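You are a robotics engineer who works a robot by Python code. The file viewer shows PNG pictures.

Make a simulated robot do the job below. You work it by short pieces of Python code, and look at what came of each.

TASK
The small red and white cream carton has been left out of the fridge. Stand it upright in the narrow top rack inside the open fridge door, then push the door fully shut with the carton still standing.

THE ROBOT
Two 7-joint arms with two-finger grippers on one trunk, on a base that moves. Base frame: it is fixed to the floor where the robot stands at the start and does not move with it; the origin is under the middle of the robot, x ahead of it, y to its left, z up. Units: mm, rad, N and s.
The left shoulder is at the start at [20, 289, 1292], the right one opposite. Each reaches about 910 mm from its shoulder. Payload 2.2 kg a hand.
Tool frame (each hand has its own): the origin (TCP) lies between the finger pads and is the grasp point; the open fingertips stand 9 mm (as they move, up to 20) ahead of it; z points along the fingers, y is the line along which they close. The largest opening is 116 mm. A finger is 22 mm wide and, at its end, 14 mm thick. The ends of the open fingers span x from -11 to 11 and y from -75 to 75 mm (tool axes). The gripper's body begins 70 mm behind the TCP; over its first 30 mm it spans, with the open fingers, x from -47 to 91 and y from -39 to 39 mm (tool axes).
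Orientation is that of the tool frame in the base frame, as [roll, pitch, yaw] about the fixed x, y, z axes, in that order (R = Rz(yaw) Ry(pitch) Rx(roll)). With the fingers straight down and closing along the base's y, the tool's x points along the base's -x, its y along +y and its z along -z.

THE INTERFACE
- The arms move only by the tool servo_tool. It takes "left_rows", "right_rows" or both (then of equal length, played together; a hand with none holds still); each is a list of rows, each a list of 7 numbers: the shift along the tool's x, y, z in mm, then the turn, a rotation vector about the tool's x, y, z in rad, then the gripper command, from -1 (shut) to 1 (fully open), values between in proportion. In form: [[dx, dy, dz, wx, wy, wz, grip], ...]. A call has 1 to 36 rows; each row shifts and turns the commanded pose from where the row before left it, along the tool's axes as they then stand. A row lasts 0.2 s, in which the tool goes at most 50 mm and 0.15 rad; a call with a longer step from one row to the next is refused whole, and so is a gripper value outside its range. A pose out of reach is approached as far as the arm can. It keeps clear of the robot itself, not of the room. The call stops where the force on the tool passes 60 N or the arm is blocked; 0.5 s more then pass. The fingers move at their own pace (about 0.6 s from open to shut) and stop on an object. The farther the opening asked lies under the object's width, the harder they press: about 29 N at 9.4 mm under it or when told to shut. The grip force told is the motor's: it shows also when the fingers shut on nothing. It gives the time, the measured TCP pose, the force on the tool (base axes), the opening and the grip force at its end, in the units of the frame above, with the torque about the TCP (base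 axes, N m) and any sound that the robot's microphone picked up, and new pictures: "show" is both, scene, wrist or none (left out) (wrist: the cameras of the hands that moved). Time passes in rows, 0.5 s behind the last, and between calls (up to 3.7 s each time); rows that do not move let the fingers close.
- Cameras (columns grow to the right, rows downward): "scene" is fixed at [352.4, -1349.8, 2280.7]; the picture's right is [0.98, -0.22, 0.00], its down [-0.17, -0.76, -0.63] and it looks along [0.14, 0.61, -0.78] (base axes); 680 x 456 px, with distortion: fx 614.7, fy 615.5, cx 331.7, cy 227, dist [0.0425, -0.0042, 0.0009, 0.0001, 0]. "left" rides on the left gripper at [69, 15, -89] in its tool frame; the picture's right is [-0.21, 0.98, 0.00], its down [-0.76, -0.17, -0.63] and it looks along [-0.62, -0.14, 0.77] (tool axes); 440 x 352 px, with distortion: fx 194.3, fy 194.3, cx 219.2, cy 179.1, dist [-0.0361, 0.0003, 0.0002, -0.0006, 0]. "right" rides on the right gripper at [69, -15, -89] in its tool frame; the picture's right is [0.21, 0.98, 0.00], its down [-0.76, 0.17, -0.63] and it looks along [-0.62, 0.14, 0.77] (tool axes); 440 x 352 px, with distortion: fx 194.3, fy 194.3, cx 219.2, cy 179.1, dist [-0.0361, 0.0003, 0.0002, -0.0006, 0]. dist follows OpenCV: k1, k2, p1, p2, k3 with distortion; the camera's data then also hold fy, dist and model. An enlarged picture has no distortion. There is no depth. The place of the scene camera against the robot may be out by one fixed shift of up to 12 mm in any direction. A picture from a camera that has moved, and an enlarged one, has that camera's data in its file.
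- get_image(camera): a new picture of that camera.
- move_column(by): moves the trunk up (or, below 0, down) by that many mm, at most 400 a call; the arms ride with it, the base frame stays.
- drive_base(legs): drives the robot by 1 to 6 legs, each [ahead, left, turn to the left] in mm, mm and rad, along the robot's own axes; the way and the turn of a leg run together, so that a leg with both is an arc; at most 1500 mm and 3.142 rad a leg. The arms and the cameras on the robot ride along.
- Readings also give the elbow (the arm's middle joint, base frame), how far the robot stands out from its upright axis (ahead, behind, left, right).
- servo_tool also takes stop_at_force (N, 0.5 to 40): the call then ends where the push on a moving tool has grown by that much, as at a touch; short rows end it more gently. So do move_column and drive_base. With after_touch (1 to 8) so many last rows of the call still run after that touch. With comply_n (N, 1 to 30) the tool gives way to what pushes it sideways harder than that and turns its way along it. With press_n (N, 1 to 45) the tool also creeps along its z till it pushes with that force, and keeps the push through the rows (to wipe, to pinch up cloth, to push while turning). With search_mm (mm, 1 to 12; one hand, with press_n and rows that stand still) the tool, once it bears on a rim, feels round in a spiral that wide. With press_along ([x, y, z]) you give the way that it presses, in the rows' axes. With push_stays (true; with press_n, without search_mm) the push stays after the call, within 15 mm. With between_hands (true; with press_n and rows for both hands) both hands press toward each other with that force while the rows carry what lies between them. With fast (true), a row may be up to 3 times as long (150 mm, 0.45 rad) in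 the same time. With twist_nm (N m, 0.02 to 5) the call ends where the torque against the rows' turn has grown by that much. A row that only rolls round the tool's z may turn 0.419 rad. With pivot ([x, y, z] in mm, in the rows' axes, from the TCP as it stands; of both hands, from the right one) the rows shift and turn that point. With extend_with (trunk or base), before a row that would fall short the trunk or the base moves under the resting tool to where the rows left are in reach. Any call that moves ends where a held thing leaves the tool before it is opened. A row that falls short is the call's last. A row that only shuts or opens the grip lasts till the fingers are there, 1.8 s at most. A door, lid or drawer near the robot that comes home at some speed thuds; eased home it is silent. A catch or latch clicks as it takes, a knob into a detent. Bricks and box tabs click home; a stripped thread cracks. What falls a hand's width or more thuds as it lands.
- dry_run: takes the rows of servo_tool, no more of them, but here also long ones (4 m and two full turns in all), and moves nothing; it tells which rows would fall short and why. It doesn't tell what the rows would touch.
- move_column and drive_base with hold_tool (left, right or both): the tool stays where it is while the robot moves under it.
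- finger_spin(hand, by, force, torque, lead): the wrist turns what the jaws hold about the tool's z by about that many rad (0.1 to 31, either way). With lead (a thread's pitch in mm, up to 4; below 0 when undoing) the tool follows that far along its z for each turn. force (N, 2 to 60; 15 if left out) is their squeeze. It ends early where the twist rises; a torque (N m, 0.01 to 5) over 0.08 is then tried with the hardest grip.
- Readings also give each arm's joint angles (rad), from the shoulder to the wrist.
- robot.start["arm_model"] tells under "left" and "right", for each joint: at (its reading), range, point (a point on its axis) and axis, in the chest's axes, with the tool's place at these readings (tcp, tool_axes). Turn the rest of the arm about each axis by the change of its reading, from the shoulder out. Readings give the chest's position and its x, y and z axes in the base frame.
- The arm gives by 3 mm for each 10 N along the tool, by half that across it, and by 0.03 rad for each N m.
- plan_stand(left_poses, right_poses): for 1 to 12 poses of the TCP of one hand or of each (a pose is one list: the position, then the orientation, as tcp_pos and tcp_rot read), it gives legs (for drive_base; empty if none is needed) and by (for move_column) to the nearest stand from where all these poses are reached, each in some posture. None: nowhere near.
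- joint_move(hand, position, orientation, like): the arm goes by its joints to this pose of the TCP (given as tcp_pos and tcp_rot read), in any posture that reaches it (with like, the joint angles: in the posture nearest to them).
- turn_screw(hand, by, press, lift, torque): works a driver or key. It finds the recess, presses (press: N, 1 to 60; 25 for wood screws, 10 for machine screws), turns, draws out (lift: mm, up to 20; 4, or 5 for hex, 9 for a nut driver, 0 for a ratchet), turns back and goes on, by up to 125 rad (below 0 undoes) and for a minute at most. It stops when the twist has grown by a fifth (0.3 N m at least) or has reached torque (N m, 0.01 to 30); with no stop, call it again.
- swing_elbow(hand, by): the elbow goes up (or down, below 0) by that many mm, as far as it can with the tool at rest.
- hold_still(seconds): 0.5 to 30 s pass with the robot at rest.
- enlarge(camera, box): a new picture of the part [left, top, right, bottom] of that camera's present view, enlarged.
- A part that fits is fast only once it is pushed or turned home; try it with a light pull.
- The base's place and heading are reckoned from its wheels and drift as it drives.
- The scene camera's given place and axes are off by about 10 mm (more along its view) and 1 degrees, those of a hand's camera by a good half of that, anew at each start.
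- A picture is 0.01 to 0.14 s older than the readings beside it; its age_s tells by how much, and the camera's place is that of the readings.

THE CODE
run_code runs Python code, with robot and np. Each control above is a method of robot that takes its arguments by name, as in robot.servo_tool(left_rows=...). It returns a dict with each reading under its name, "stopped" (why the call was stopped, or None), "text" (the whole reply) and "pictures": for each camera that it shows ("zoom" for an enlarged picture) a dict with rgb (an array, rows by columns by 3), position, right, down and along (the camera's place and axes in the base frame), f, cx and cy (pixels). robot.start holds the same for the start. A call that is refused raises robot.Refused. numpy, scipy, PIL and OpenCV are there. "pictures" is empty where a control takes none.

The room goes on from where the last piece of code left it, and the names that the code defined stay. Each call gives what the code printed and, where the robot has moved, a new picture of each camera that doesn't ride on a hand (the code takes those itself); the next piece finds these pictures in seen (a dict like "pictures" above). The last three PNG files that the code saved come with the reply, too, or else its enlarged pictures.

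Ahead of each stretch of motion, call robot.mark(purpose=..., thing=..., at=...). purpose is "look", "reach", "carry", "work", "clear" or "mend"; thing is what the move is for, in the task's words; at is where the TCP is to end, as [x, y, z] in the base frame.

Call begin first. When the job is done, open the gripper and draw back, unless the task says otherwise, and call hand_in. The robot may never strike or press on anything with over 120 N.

Request:
begin()

```text
The code runs in /workdir/runs/start0.
clock: 0.0
left_tcp_pos: [397.8, -43.4, 1296.6]
left_tcp_rot: [3.141, -0.001, -3.141]
left_wrist_force: [1.2, 0.4, -0.9]
left_ft_torque: [0.0, 0.04, -0.02]
left_width: 114.4
left_finger_force: 0.1
left_joint angles: [2.656, -0.115, 0.888, 1.557, -0.326, -1.199, 0.977]
left_elbow: [204.6, 222.2, 1604.1]
right_tcp_pos: [367.0, -494.4, 1255.7]
right_tcp_rot: [3.14, -0.001, 3.142]
right_wrist_force: [-0.4, 0.1, -0.7]
right_ft_torque: [0.03, -0.01, 0.0]
right_width: 114.5
right_finger_force: 0.0
right_joint angles: [2.819, -0.086, -0.7, 1.988, 0.328, -0.977, -0.846]
right_elbow: [158.3, -276.4, 1628.6]
trunk travel left (down, up): [-435.0, 55.0]
robot x, y, heading: [-1.7, 1.2, -0.0]
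stands out: [453.0, 298.0, 349.0, 571.0]
chest position: [3.4, -3.0, 1289.9]
chest axes: [[1.0, 0.0, -0.0032], [0.0, 1.0, 0.0022], [0.0032, -0.0022, 1.0]]
at 0 s; pictures: scene
```

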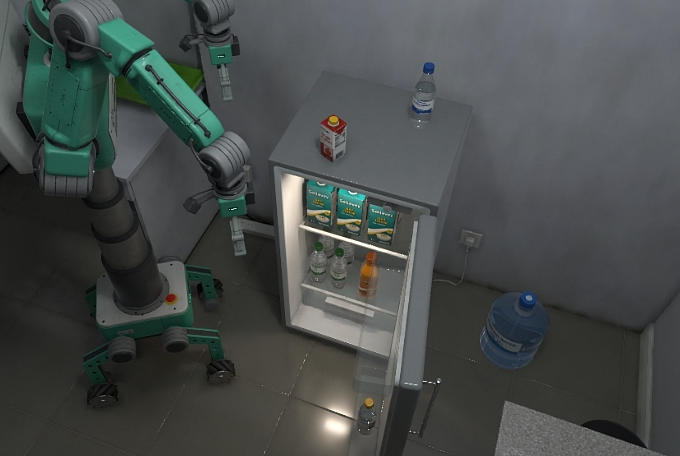

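```python
import numpy as np, cv2
from PIL import Image
print(robot.start.keys())
print(robot.start['text'])
print(robot.start['arm_model'])
for k,v in robot.start['pictures'].items():
    print(k,{a:b for a,b in v.items() if a!='rgb'})
r=robot.enlarge(camera='scene',box=[250,40,510,240])
z=r['pictures']['zoom']; print({a:b for a,b in z.items() if a!='rgb'}, z['rgb'].shape)
r2=robot.enlarge(camera='scene',box=[290,190,530,456])
z2=r2['pictures']['zoom']; print({a:b for a,b in z2.items() if a!='rgb'}, z2['rgb'].shape)
```

```text
dict_keys(['stopped', 'text', 'clock', 'left_tcp_pos', 'left_tcp_rot', 'left_wrist_force', 'left_ft_torque', 'left_width', 'left_finger_force', 'left_joint angles', 'left_elbow', 'right_tcp_pos', 'right_tcp_rot', 'right_wrist_force', 'right_ft_torque', 'right_width', 'right_finger_force', 'right_joint angles', 'right_elbow', 'trunk travel left (down, up)', 'robot x, y, heading', 'stands out', 'chest position', 'chest axes', 'pictures', 'arm_model'])
clock: 0.0
left_tcp_pos: [397.8, -43.4, 1296.6]
left_tcp_rot: [3.141, -0.001, -3.141]
left_wrist_force: [1.2, 0.4, -0.9]
left_ft_torque: [0.0, 0.04, -0.02]
left_width: 114.4
left_finger_force: 0.1
left_joint angles: [2.656, -0.115, 0.888, 1.557, -0.326, -1.199, 0.977]
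left_elbow: [204.6, 222.2, 1604.1]
right_tcp_pos: [367.0, -494.4, 1255.7]
right_tcp_rot: [3.14, -0.001, 3.142]
right_wrist_force: [-0.4, 0.1, -0.7]
right_ft_torque: [0.03, -0.01, 0.0]
right_width: 114.5
right_finger_force: 0.0
right_joint angles: [2.819, -0.086, -0.7, 1.988, 0.328, -0.977, -0.846]
right_elbow: [158.3, -276.4, 1628.6]
trunk travel left (down, up): [-435.0, 55.0]
robot x, y, heading: [-1.7, 1.2, -0.0]
stands out: [453.0, 298.0, 349.0, 571.0]
chest position: [3.4, -3.0, 1289.9]
chest axes: [[1.0, 0.0, -0.0032], [0.0, 1.0, 0.0022], [0.0032, -0.0022, 1.0]]
{'left': {'at': [2.65604, -0.11432, 0.88907, 1.55718, -0.32725, -1.19991, 0.97704], 'range': [[-1.15192, 2.96706], [-0.40143, 2.56563], [-2.56563, 2.56563], [0.03491, 2.51327], [-2.86234, 2.86234], [-2.00713, 2.00713], [-3.00197, 3.00197]], 'point': [[15.9, 218.5, 0.6], [15.9, 291.4, 0.4], [66.2, 279.2, 96.6], [199.8, 226.4, 309.4], [270.3, 140.1, 298.7], [389.9, -36.7, 217.1], [390.2, -36.9, 162.1]], 'axis': [[0.0, -1.0, 0.0022], [-0.8859, 0.001, 0.4639], [-0.4608, 0.1122, -0.8804], [0.7213, 0.6253, -0.2979], [-0.5233, 0.7737, 0.3571], [-0.8288, -0.5595, -0.0025], [-0.0053, 0.0035, 1.0]], 'slides': [False, False, False, False, False, False, False], 'tcp': [391.0, -37.4, 9.5], 'tool_axes': [[-1.0, -0.0001, -0.0053], [-0.0001, 1.0, -0.0035], [0.0053, -0.0035, -1.0]]}, 'right': {'at': [2.81871, -0.08535, -0.70058, 1.98828, 0.3276, -0.97738, -0.84666], 'range': [[-1.15192, 2.96706], [-0.40143, 2.56563], [-2.56563, 2.56563], [0.03491, 2.51327], [-2.86234, 2.86234], [-2.00713, 2.00713], [-3.00197, 3.00197]], 'point': [[15.9, -212.8, 1.6], [15.9, -285.7, 1.7], [50.1, -276.2, 105.0], [153.2, -274.0, 340.1], [230.9, -346.6, 305.2], [357.1, -488.9, 178.6], [357.4, -489.1, 123.6]], 'axis': [[0.0, -1.0, 0.0022], [0.9493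, -0.0007, -0.3144], [0.3132, 0.0874, 0.9456], [0.5914, 0.7611, -0.2663], [0.5523, -0.6229, -0.5541], [-0.749, -0.6625, -0.0017], [0.0053, -0.0034, -1.0]], 'slides': [False, False, False, False, False, False, False], 'tcp': [358.2, -489.7, -29.0], 'tool_axes': [[-1.0, 0.0, -0.0053], [0.0, 1.0, -0.0034], [0.0053, -0.0034, -1.0]]}}
scene {'position': array([  352.4, -1349.8,  2280.7]), 'right': array([ 0.9765, -0.2156,  0.    ]), 'down': array([-0.1675, -0.7589, -0.6293]), 'along': array([ 0.1357,  0.6146, -0.7771]), 'f': 614.7, 'cx': 331.7, 'cy': 227.0, 'fy': 615.5, 'dist': array([ 0.0425, -0.0042,  0.0009,  0.0001,  0.    ]), 'model': 'radial', 'age_s': 0.073}
right {'position': array([ 296.5, -510. , 1345.8]), 'right': array([-0.2154,  0.9765,  0.001 ]), 'down': array([0.7574, 0.1665, 0.6313]), 'along': array([ 0.6163,  0.1368, -0.7755]), 'f': 194.3, 'cx': 219.2, 'cy': 179.1, 'fy': 194.3, 'dist': array([-0.0361,  0.0003,  0.0002, -0.0006,  0.    ]), 'model': 'radial', 'age_s': 0.041}
left {'position': array([ 330.3,  -28.4, 1386.2]), 'right': array([ 0.2156,  0.9765, -0.001 ]), 'down': array([ 0.7563, -0.1664,  0.6328]), 'along': array([ 0.6177, -0.1371, -0.7743]), 'f': 194.3, 'cx': 219.2, 'cy': 179.1, 'fy': 194.3, 'dist': array([-0.0361,  0.0003,  0.0002, -0.0006,  0.    ]), 'model': 'radial', 'age_s': 0.019}
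{'position': array([  352.4, -1349.8,  2280.7]), 'right': array([ 0.9765, -0.2156,  0.    ]), 'down': array([-0.1675, -0.7589, -0.6293]), 'along': array([ 0.1357,  0.6146, -0.7771]), 'f': 1406.3, 'cx': 230.0, 'cy': 425.8, 'age_s': 0.073} (455, 680, 3)
{'position': array([  352.4, -1349.8,  2280.7]), 'right': array([ 0.9765, -0.2156,  0.    ]), 'down': array([-0.1675, -0.7589, -0.6293]), 'along': array([ 0.1357,  0.6146, -0.7771]), 'f': 1060.3, 'cx': 205.6, 'cy': 63.7, 'age_s': 0.073} (455, 680, 3)
at 0 s; pictures: 002_zoom.png, 003_zoom.png
```

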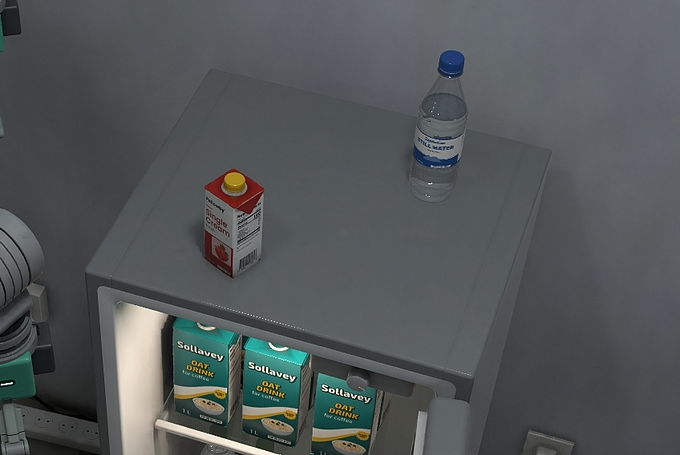

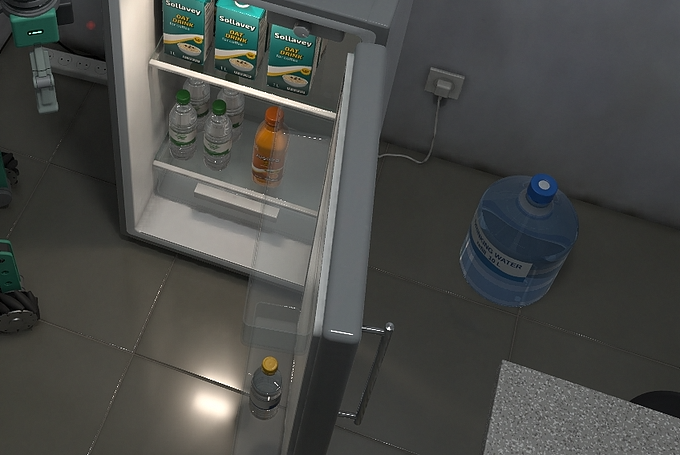

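```python
L0=robot.get_image(camera='left')['pictures']['left']; R0=robot.get_image(camera='right')['pictures']['right']
for n,p in (('L0',L0),('R0',R0)):
    print({a:b for a,b in p.items() if a!='rgb'})
    Image.fromarray(p['rgb']).resize((880,704),Image.LANCZOS).save(n+'.png')
```

```text
{'position': array([ 330.3,  -28.4, 1386.2]), 'right': array([ 0.2156,  0.9765, -0.001 ]), 'down': array([ 0.7563, -0.1664,  0.6328]), 'along': array([ 0.6177, -0.1371, -0.7743]), 'f': 194.3, 'cx': 219.2, 'cy': 179.1, 'fy': 194.3, 'dist': array([-0.0361,  0.0003,  0.0002, -0.0006,  0.    ]), 'model': 'radial', 'age_s': 0.019}
{'position': array([ 296.5, -510. , 1345.8]), 'right': array([-0.2154,  0.9765,  0.001 ]), 'down': array([0.7574, 0.1665, 0.6313]), 'along': array([ 0.6163,  0.1368, -0.7755]), 'f': 194.3, 'cx': 219.2, 'cy': 179.1, 'fy': 194.3, 'dist': array([-0.0361,  0.0003,  0.0002, -0.0006,  0.    ]), 'model': 'radial', 'age_s': 0.041}
at 0 s; pictures: L0.png, R0.png
```

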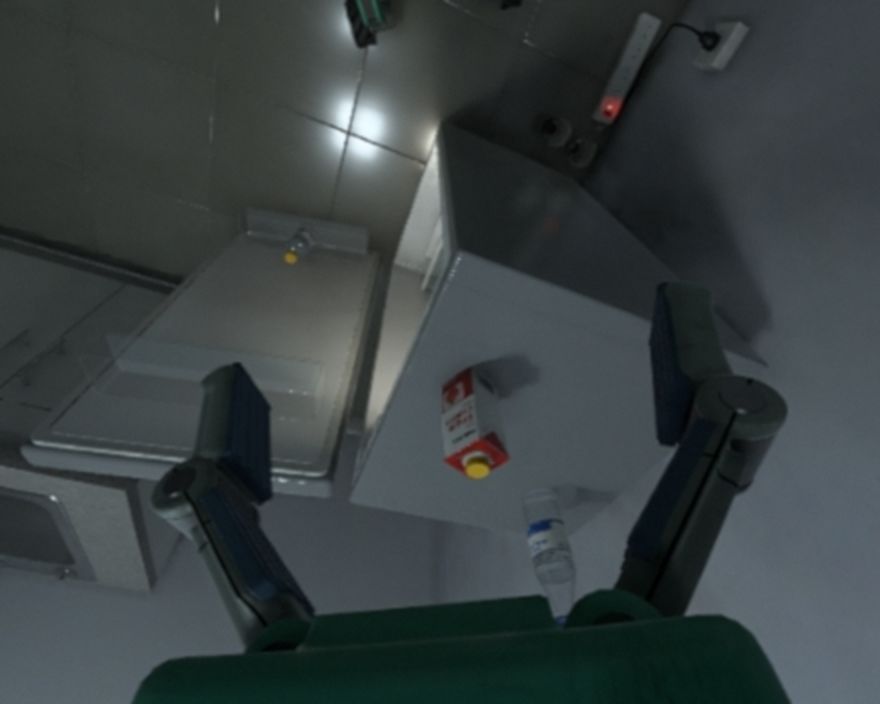

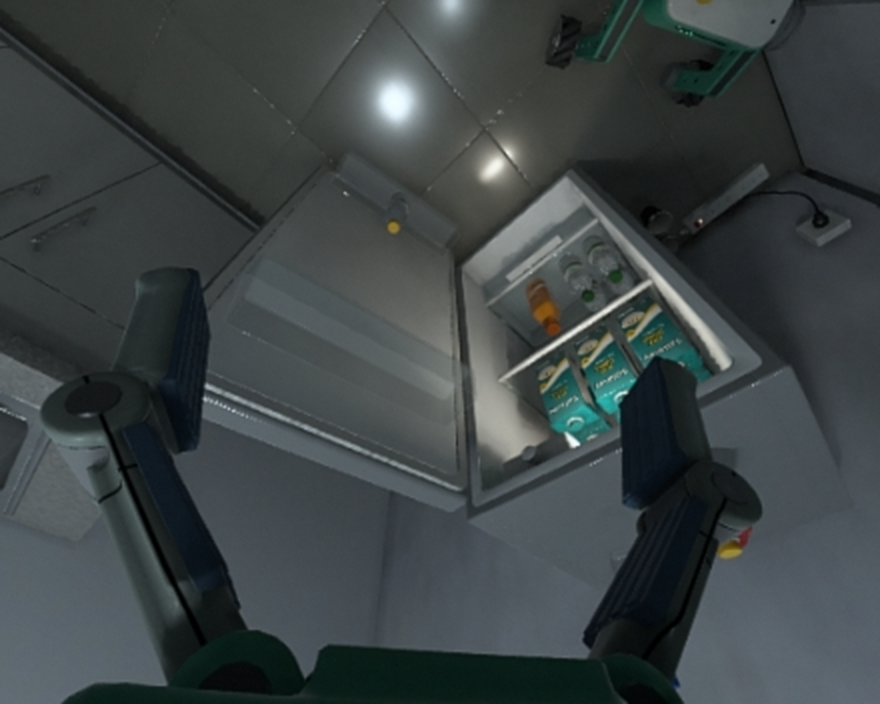

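```python
S0=robot.start['pictures']['scene']
def ray(p,u,v):
    fx=p['f']; fy=p.get('fy',fx)
    if 'dist' in p and p['dist'] is not None:
        K=np.array([[fx,0,p['cx']],[0,fy,p['cy']],[0,0,1.]])
        x,y=cv2.undistortPoints(np.array([[[u,v]]],float),K,np.array(p['dist'],float))[0,0]
    else:
        x,y=(u-p['cx'])/fx,(v-p['cy'])/fy
    d=np.array(p['right'])*x+np.array(p['down'])*y+np.array(p['along'])
    return np.array(p['position'],float),d/np.linalg.norm(d)
def proj(p,X):
    X=np.atleast_2d(np.array(X,float))-np.array(p['position'])
    Rm=np.array([p['right'],p['down'],p['along']])
    c=X@Rm.T
    x,y=c[:,0]/c[:,2],c[:,1]/c[:,2]
    if 'dist' in p and p['dist'] is not None:
        k1,k2,p1,p2,k3=p['dist']; r2=x*x+y*y; s=1+k1*r2+k2*r2**2+k3*r2**3
        x,y=x*s+2*p1*x*y+p2*(r2+2*x*x), y*s+p1*(r2+2*y*y)+2*p2*x*y
    return np.stack([x*p['f']+p['cx'],y*p.get('fy',p['f'])+p['cy']],1).squeeze()
def tri(obs):
    A=np.zeros((3,3));b=np.zeros(3);rs=[ray(*o) for o in obs]
    for o,d in rs:
        M=np.eye(3)-np.outer(d,d);A+=M;b+=M@o
    X=np.linalg.solve(A,b)
    return X.round(1),[round(float(np.linalg.norm(np.cross(X-o,d))),1) for o,d in rs]
def onz(p,u,v,z):
    o,d=ray(p,u,v); return (o+d*(z-o[2])/d[2]).round(1)
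def zoom(cam,box,name=None,scale=1,gain=None):
    p=robot.enlarge(camera=cam,box=box)['pictures']['zoom']
    if name:
        im=p['rgb']
        if gain:
            lo,hi=np.percentile(im,[0.5,99.5]); im=np.clip((im.astype(float)-lo)/(hi-lo)*255,0,255).astype(np.uint8)
        I=Image.fromarray(im)
        if scale!=1: I=I.resize((int(I.width*scale),int(I.height*scale)),Image.LANCZOS)
        I.save(name+'.png')
    return p
Lz1=zoom('left',[10,80,210,260],'Lz1',2,True)
Rz1=zoom('right',[80,110,260,265],'Rz1',2,True)
Sz1=zoom('scene',[330,200,470,420],'Sz1',2,True)
for p in (Lz1,Rz1,Sz1): print(p['rgb'].shape,p['f'],p['cx'],p['cy'])
```

```text
(351, 440, 3) 358.3 432.4 193.5
(351, 440, 3) 428.7 332.0 156.1
(455, 680, 3) 1279.9 198.0 56.0
at 0 s; pictures: Lz1.png, Rz1.png, Sz1.png
```

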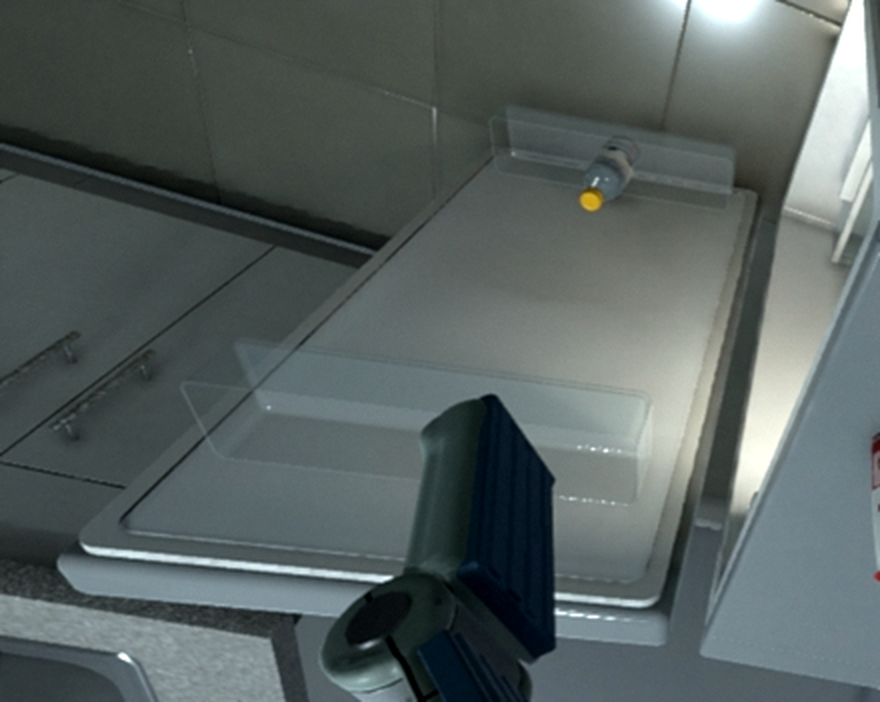

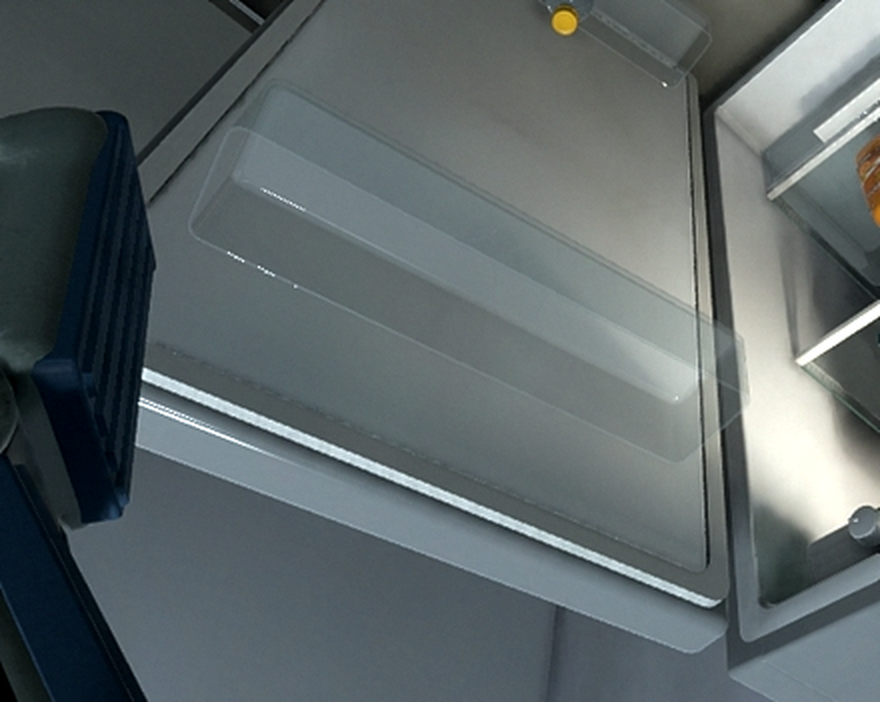

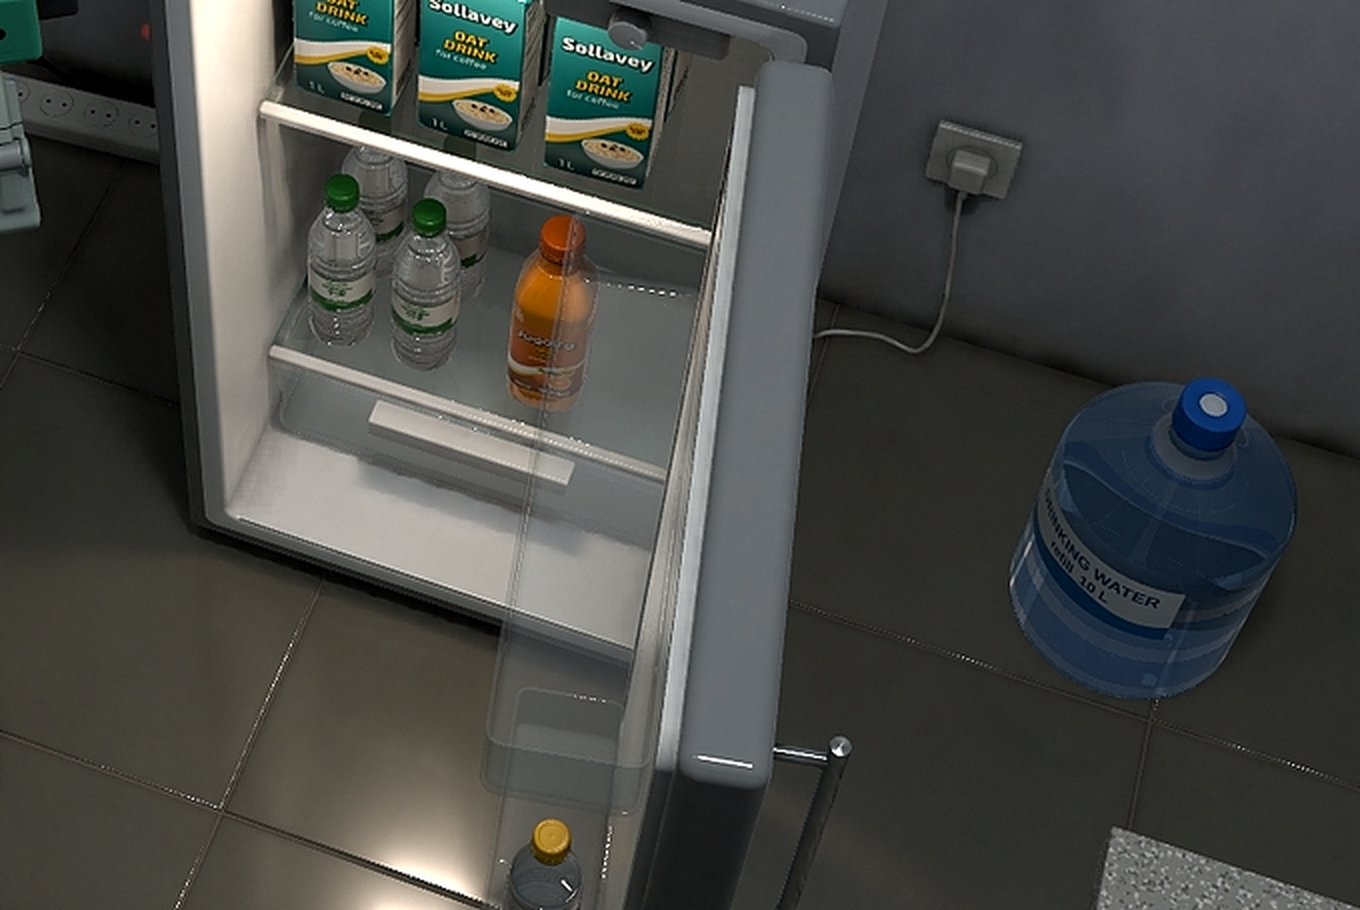

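```python
Lz2=zoom('left',[200,170,280,250],'Lz2',2,True)
Sz2=zoom('scene',[300,105,370,170],'Sz2',2,True)
Sz3=zoom('scene',[345,335,445,410],'Sz3',2,True)
for p in (Lz2,Sz2,Sz3): print(p['rgb'].shape,p['f'],p['cx'],p['cy'])
print('cap',tri([(S0,333.5,119.5),(L0,238.5,234.5),(R0,365,275)]))
print('bottle in door cap',tri([(Sz1,551/2,835/2),(Lz1,591/2,201/2),(Rz1,565/2,22/2)]))
print('fridge top front left',tri([(S0,269.5,161),(L0,229.5,125),(R0,394.5,182.5)]))
print('fridge top front right',tri([(Sz1,838/2,27/2),(Lz1,702/2,652/2),(Rz1,731/2,677/2)]))
print('fridge top back left',tri([(S0,324,71),(L0,383,182),(R0,425,252)]))
print('door top outer hinge',tri([(Sz1,830/2,72/2),(Lz1,667/2,642/2),(Rz1,692/2,654/2)]))
print('door top outer free',tri([(Sz1,770/2,782/2),(Lz1,72/2,590/2)]))
```

```text
(351, 440, 3) 844.4 128.4 39.8
(455, 680, 3) 4320.2 316.9 855.6
(455, 680, 3) 3759.4 -46.2 -657.5
cap (array([ 654.2,  -72.8, 1148.5]), [17.1, 15.2, 11.7])
bottle in door cap (array([ 682.2, -549.3,  340. ]), [31.5, 24.9, 8.3])
fridge top front left (array([ 475.2,  -51.8, 1012.5]), [26.3, 19.6, 8.0])
fridge top front right (array([ 890.5, -322.8, 1014. ]), [20.2, 18.0, 5.7])
fridge top back left (array([ 699. ,  286.6, 1031.6]), [11.1, 9.7, 13.3])
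door top outer hinge (array([ 876.6, -354.8, 1007.4]), [20.5, 19.0, 6.5])
door top outer free (array([ 685.9, -823.8, 1009.1]), [17.1, 17.1])
at 0 s; pictures: Lz2.png, Sz2.png, Sz3.png
```

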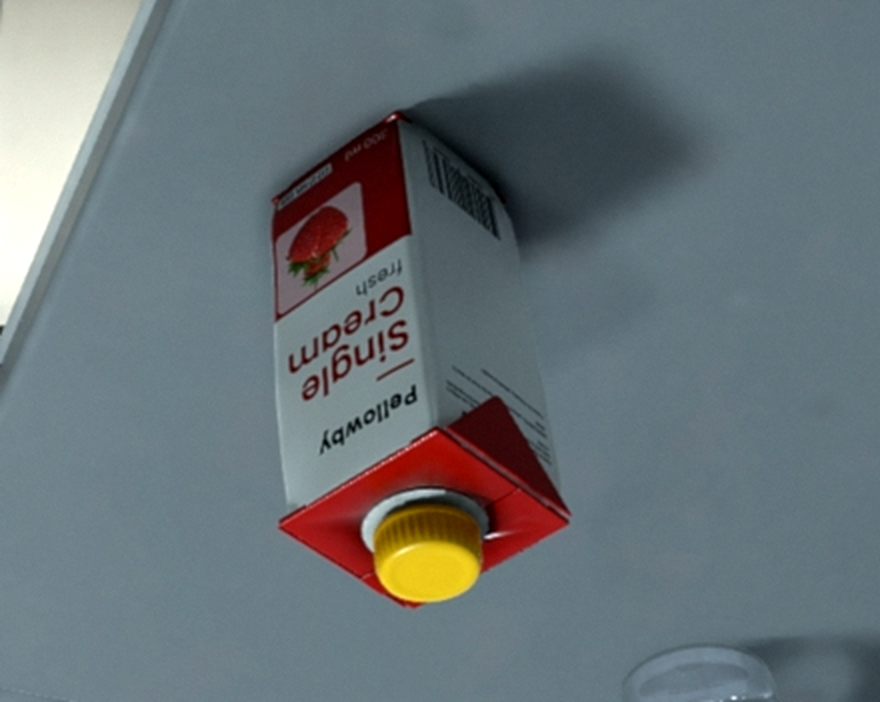

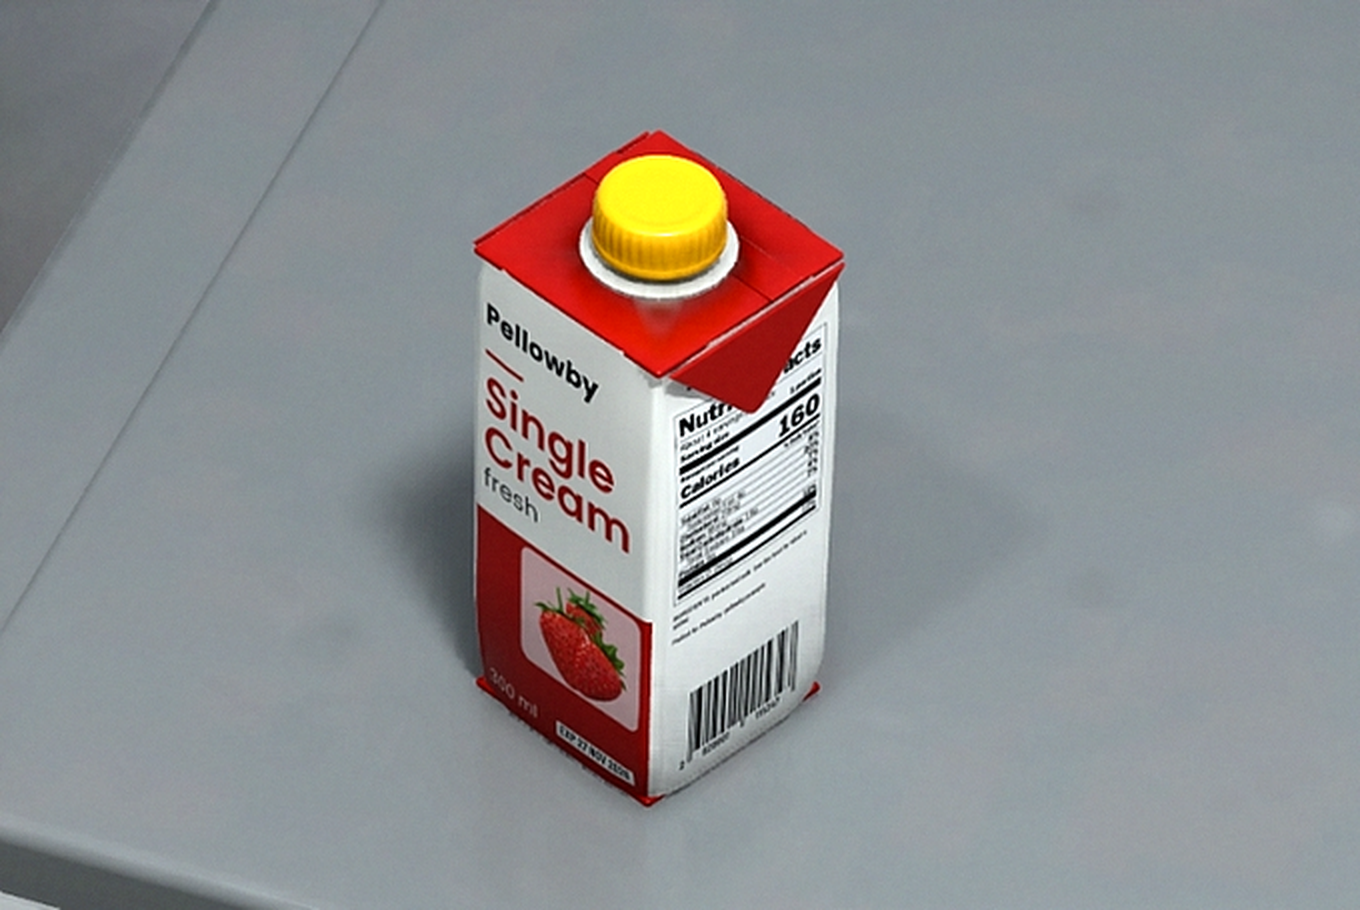

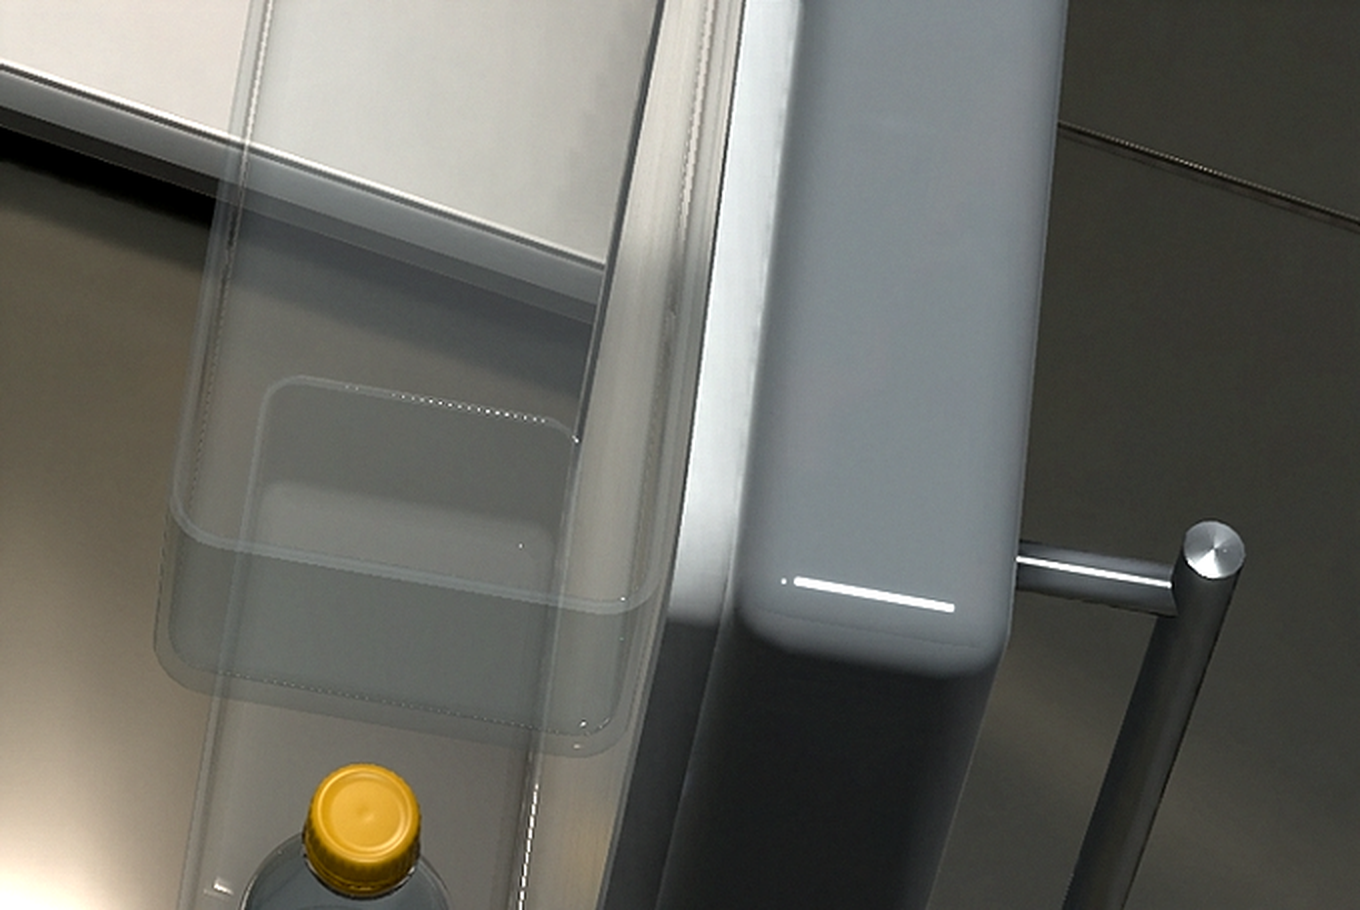

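```python
Sf1=zoom('scene',[200,50,260,110],'Sf1',2,True)
Sf2=zoom('scene',[210,200,270,260],'Sf2',2,True)
Sz4=zoom('scene',[250,290,370,420],'Sz4',2,True)
from scipy.spatial.transform import Rotation as Rot
def Rof(e): return Rot.from_euler('xyz',e).as_matrix()
st=robot.start
for h,p in (('left',Sf1),('right',Sf2)):
    T=np.array(st[h+'_tcp_pos']);Rm=Rof(st[h+'_tcp_rot'])
    for q in ([11,-57.2,9],[-11,-57.2,9],[11,-71,9],[-11,-71,9],[11,57.2,9],[-11,57.2,9]):
        print(h,q,(proj(p,T+Rm@q)*2).round())
```

```text
left [11, -57.2, 9] [795. 691.]
left [-11, -57.2, 9] [928. 673.]
left [11, -71, 9] [805. 744.]
left [-11, -71, 9] [939. 726.]
left [11, 57.2, 9] [714. 274.]
left [-11, 57.2, 9] [841. 257.]
right [11, -57.2, 9] [856. 730.]
right [-11, -57.2, 9] [1013.  703.]
right [11, -71, 9] [869. 809.]
right [-11, -71, 9] [1028.  781.]
right [11, 57.2, 9] [749. 118.]
right [-11, 57.2, 9] [899.  94.]
at 0 s; pictures: Sf1.png, Sf2.png, Sz4.png
```

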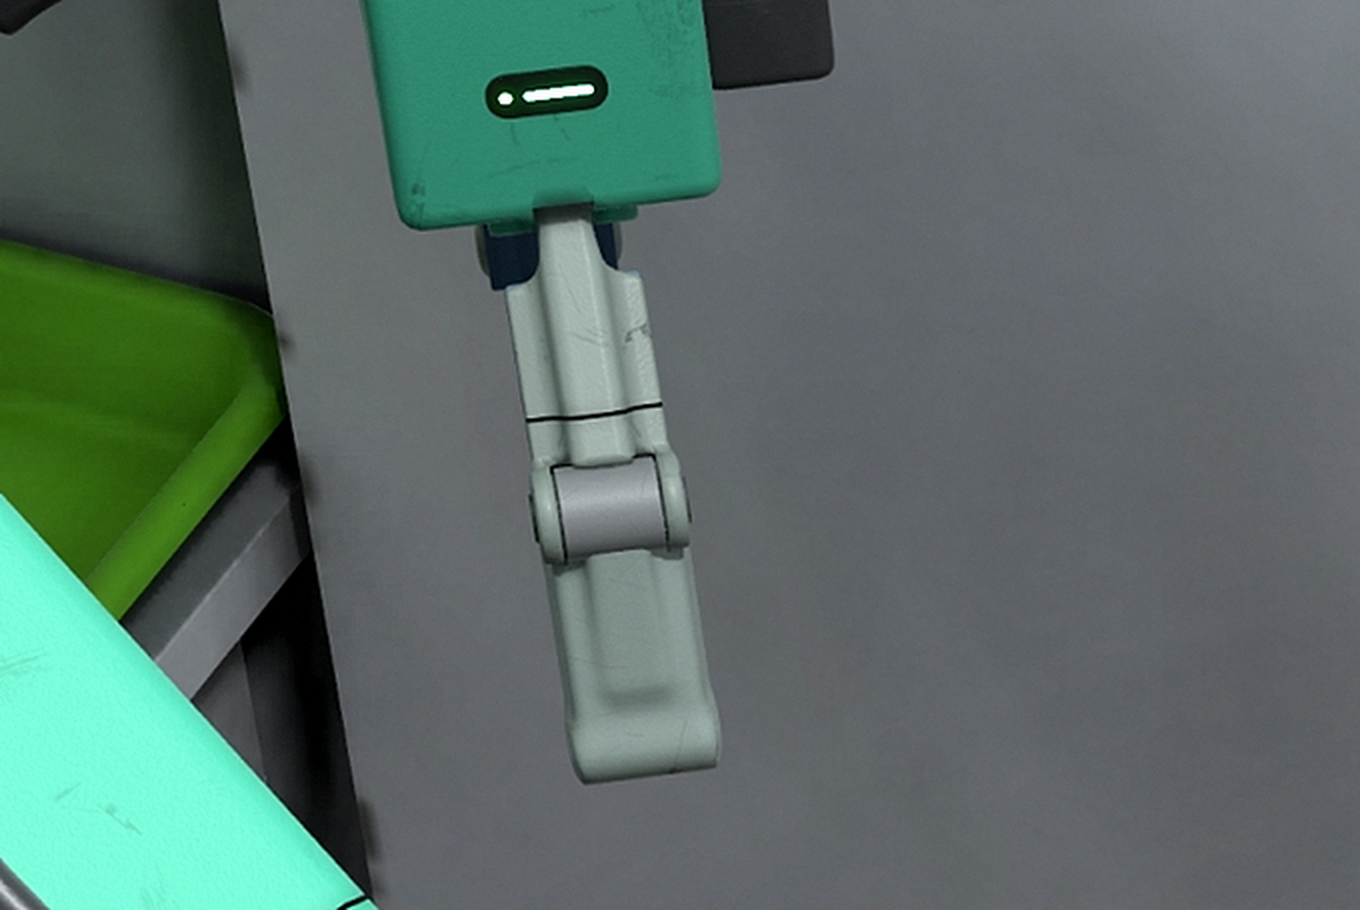

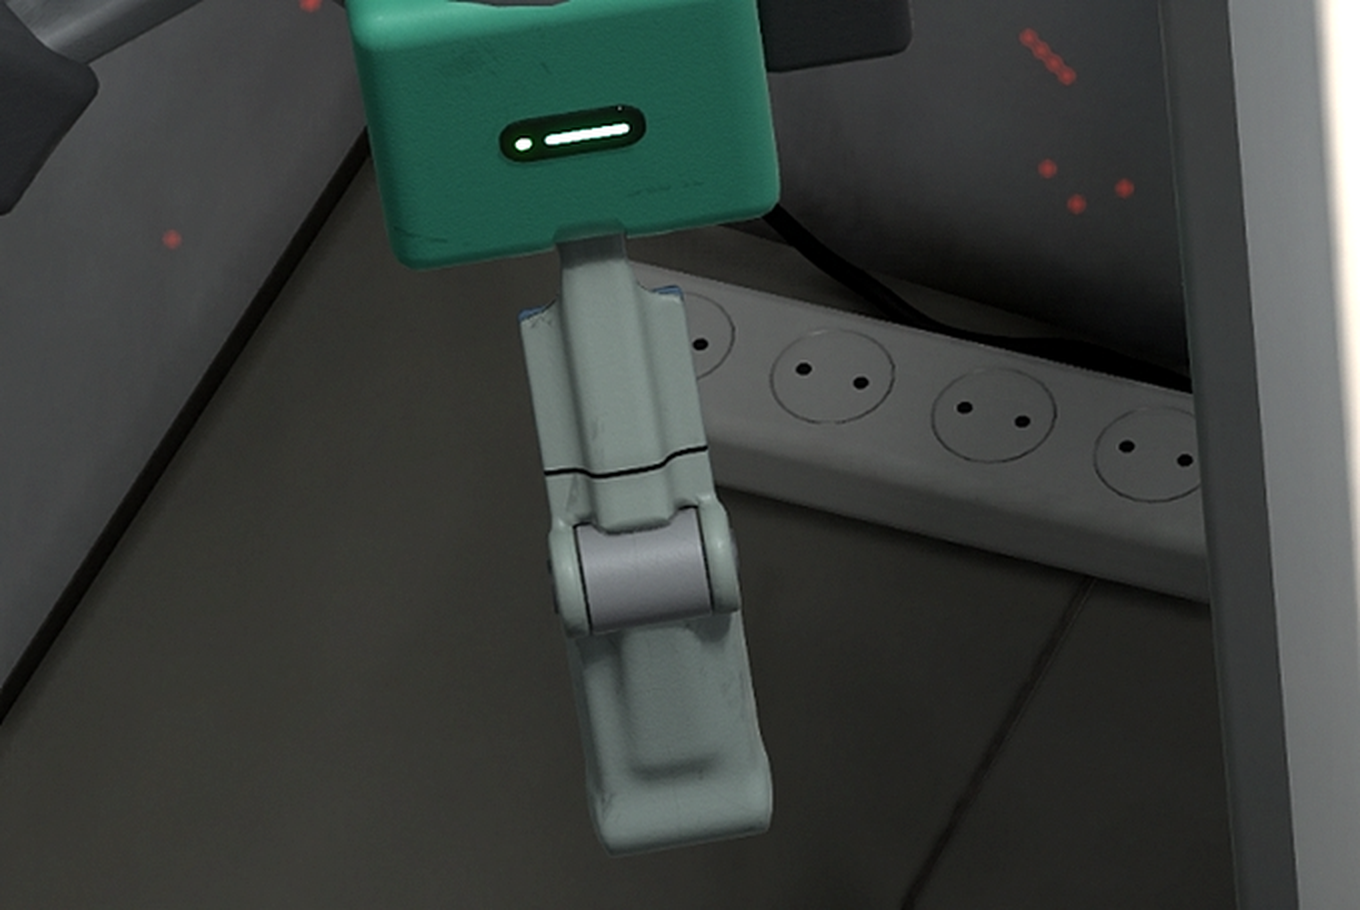

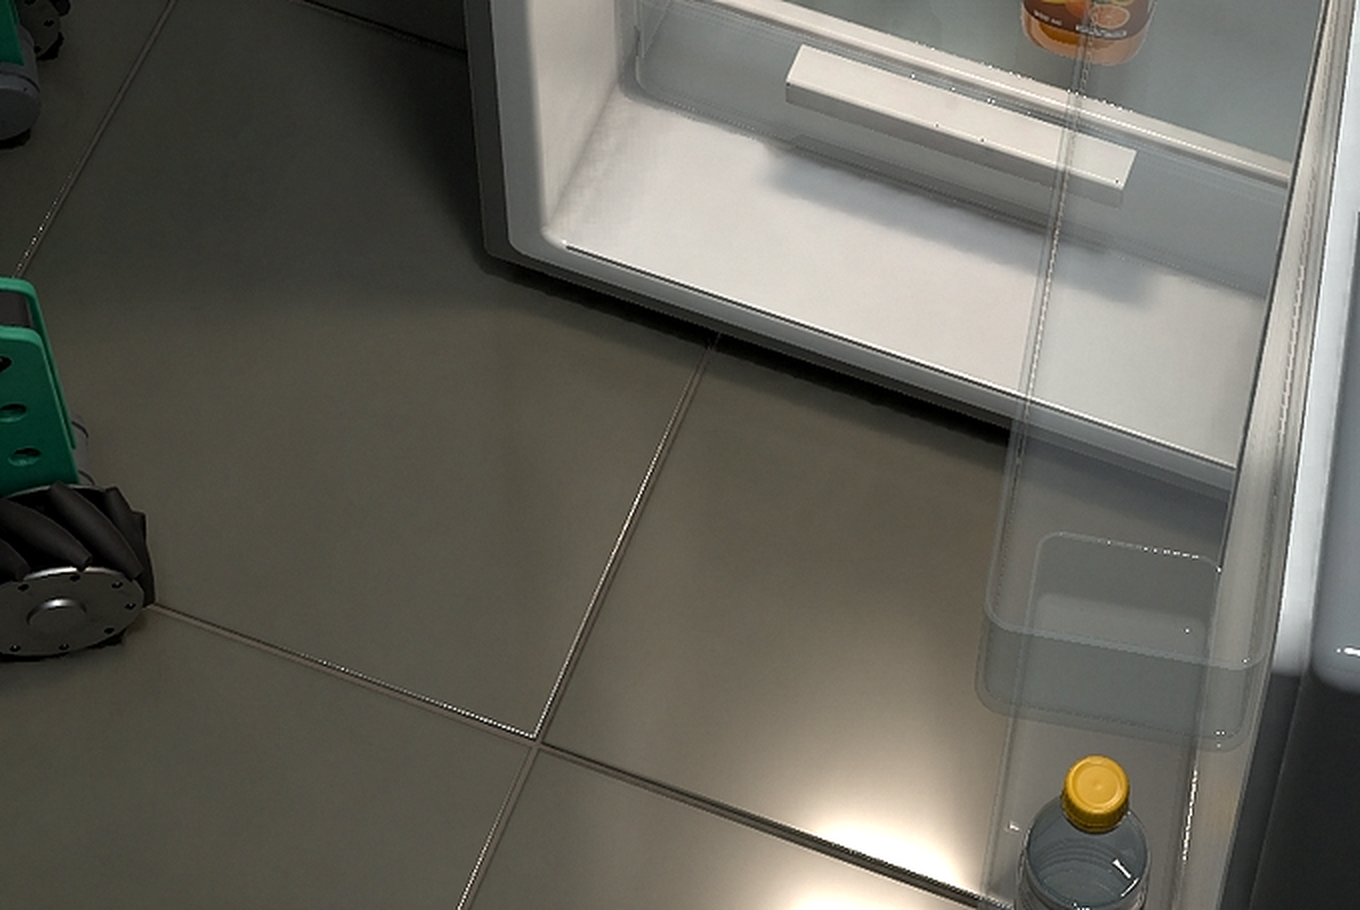

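```python
Rz2=zoom('right',[150,0,310,130],'Rz2',2,True)
Rz3=zoom('right',[310,170,440,290],'Rz3',2,True)
Lz3=zoom('left',[110,20,250,140],'Lz3',2,True)
```

```text
at 0 s; pictures: Rz2.png, Rz3.png, Lz3.png
```

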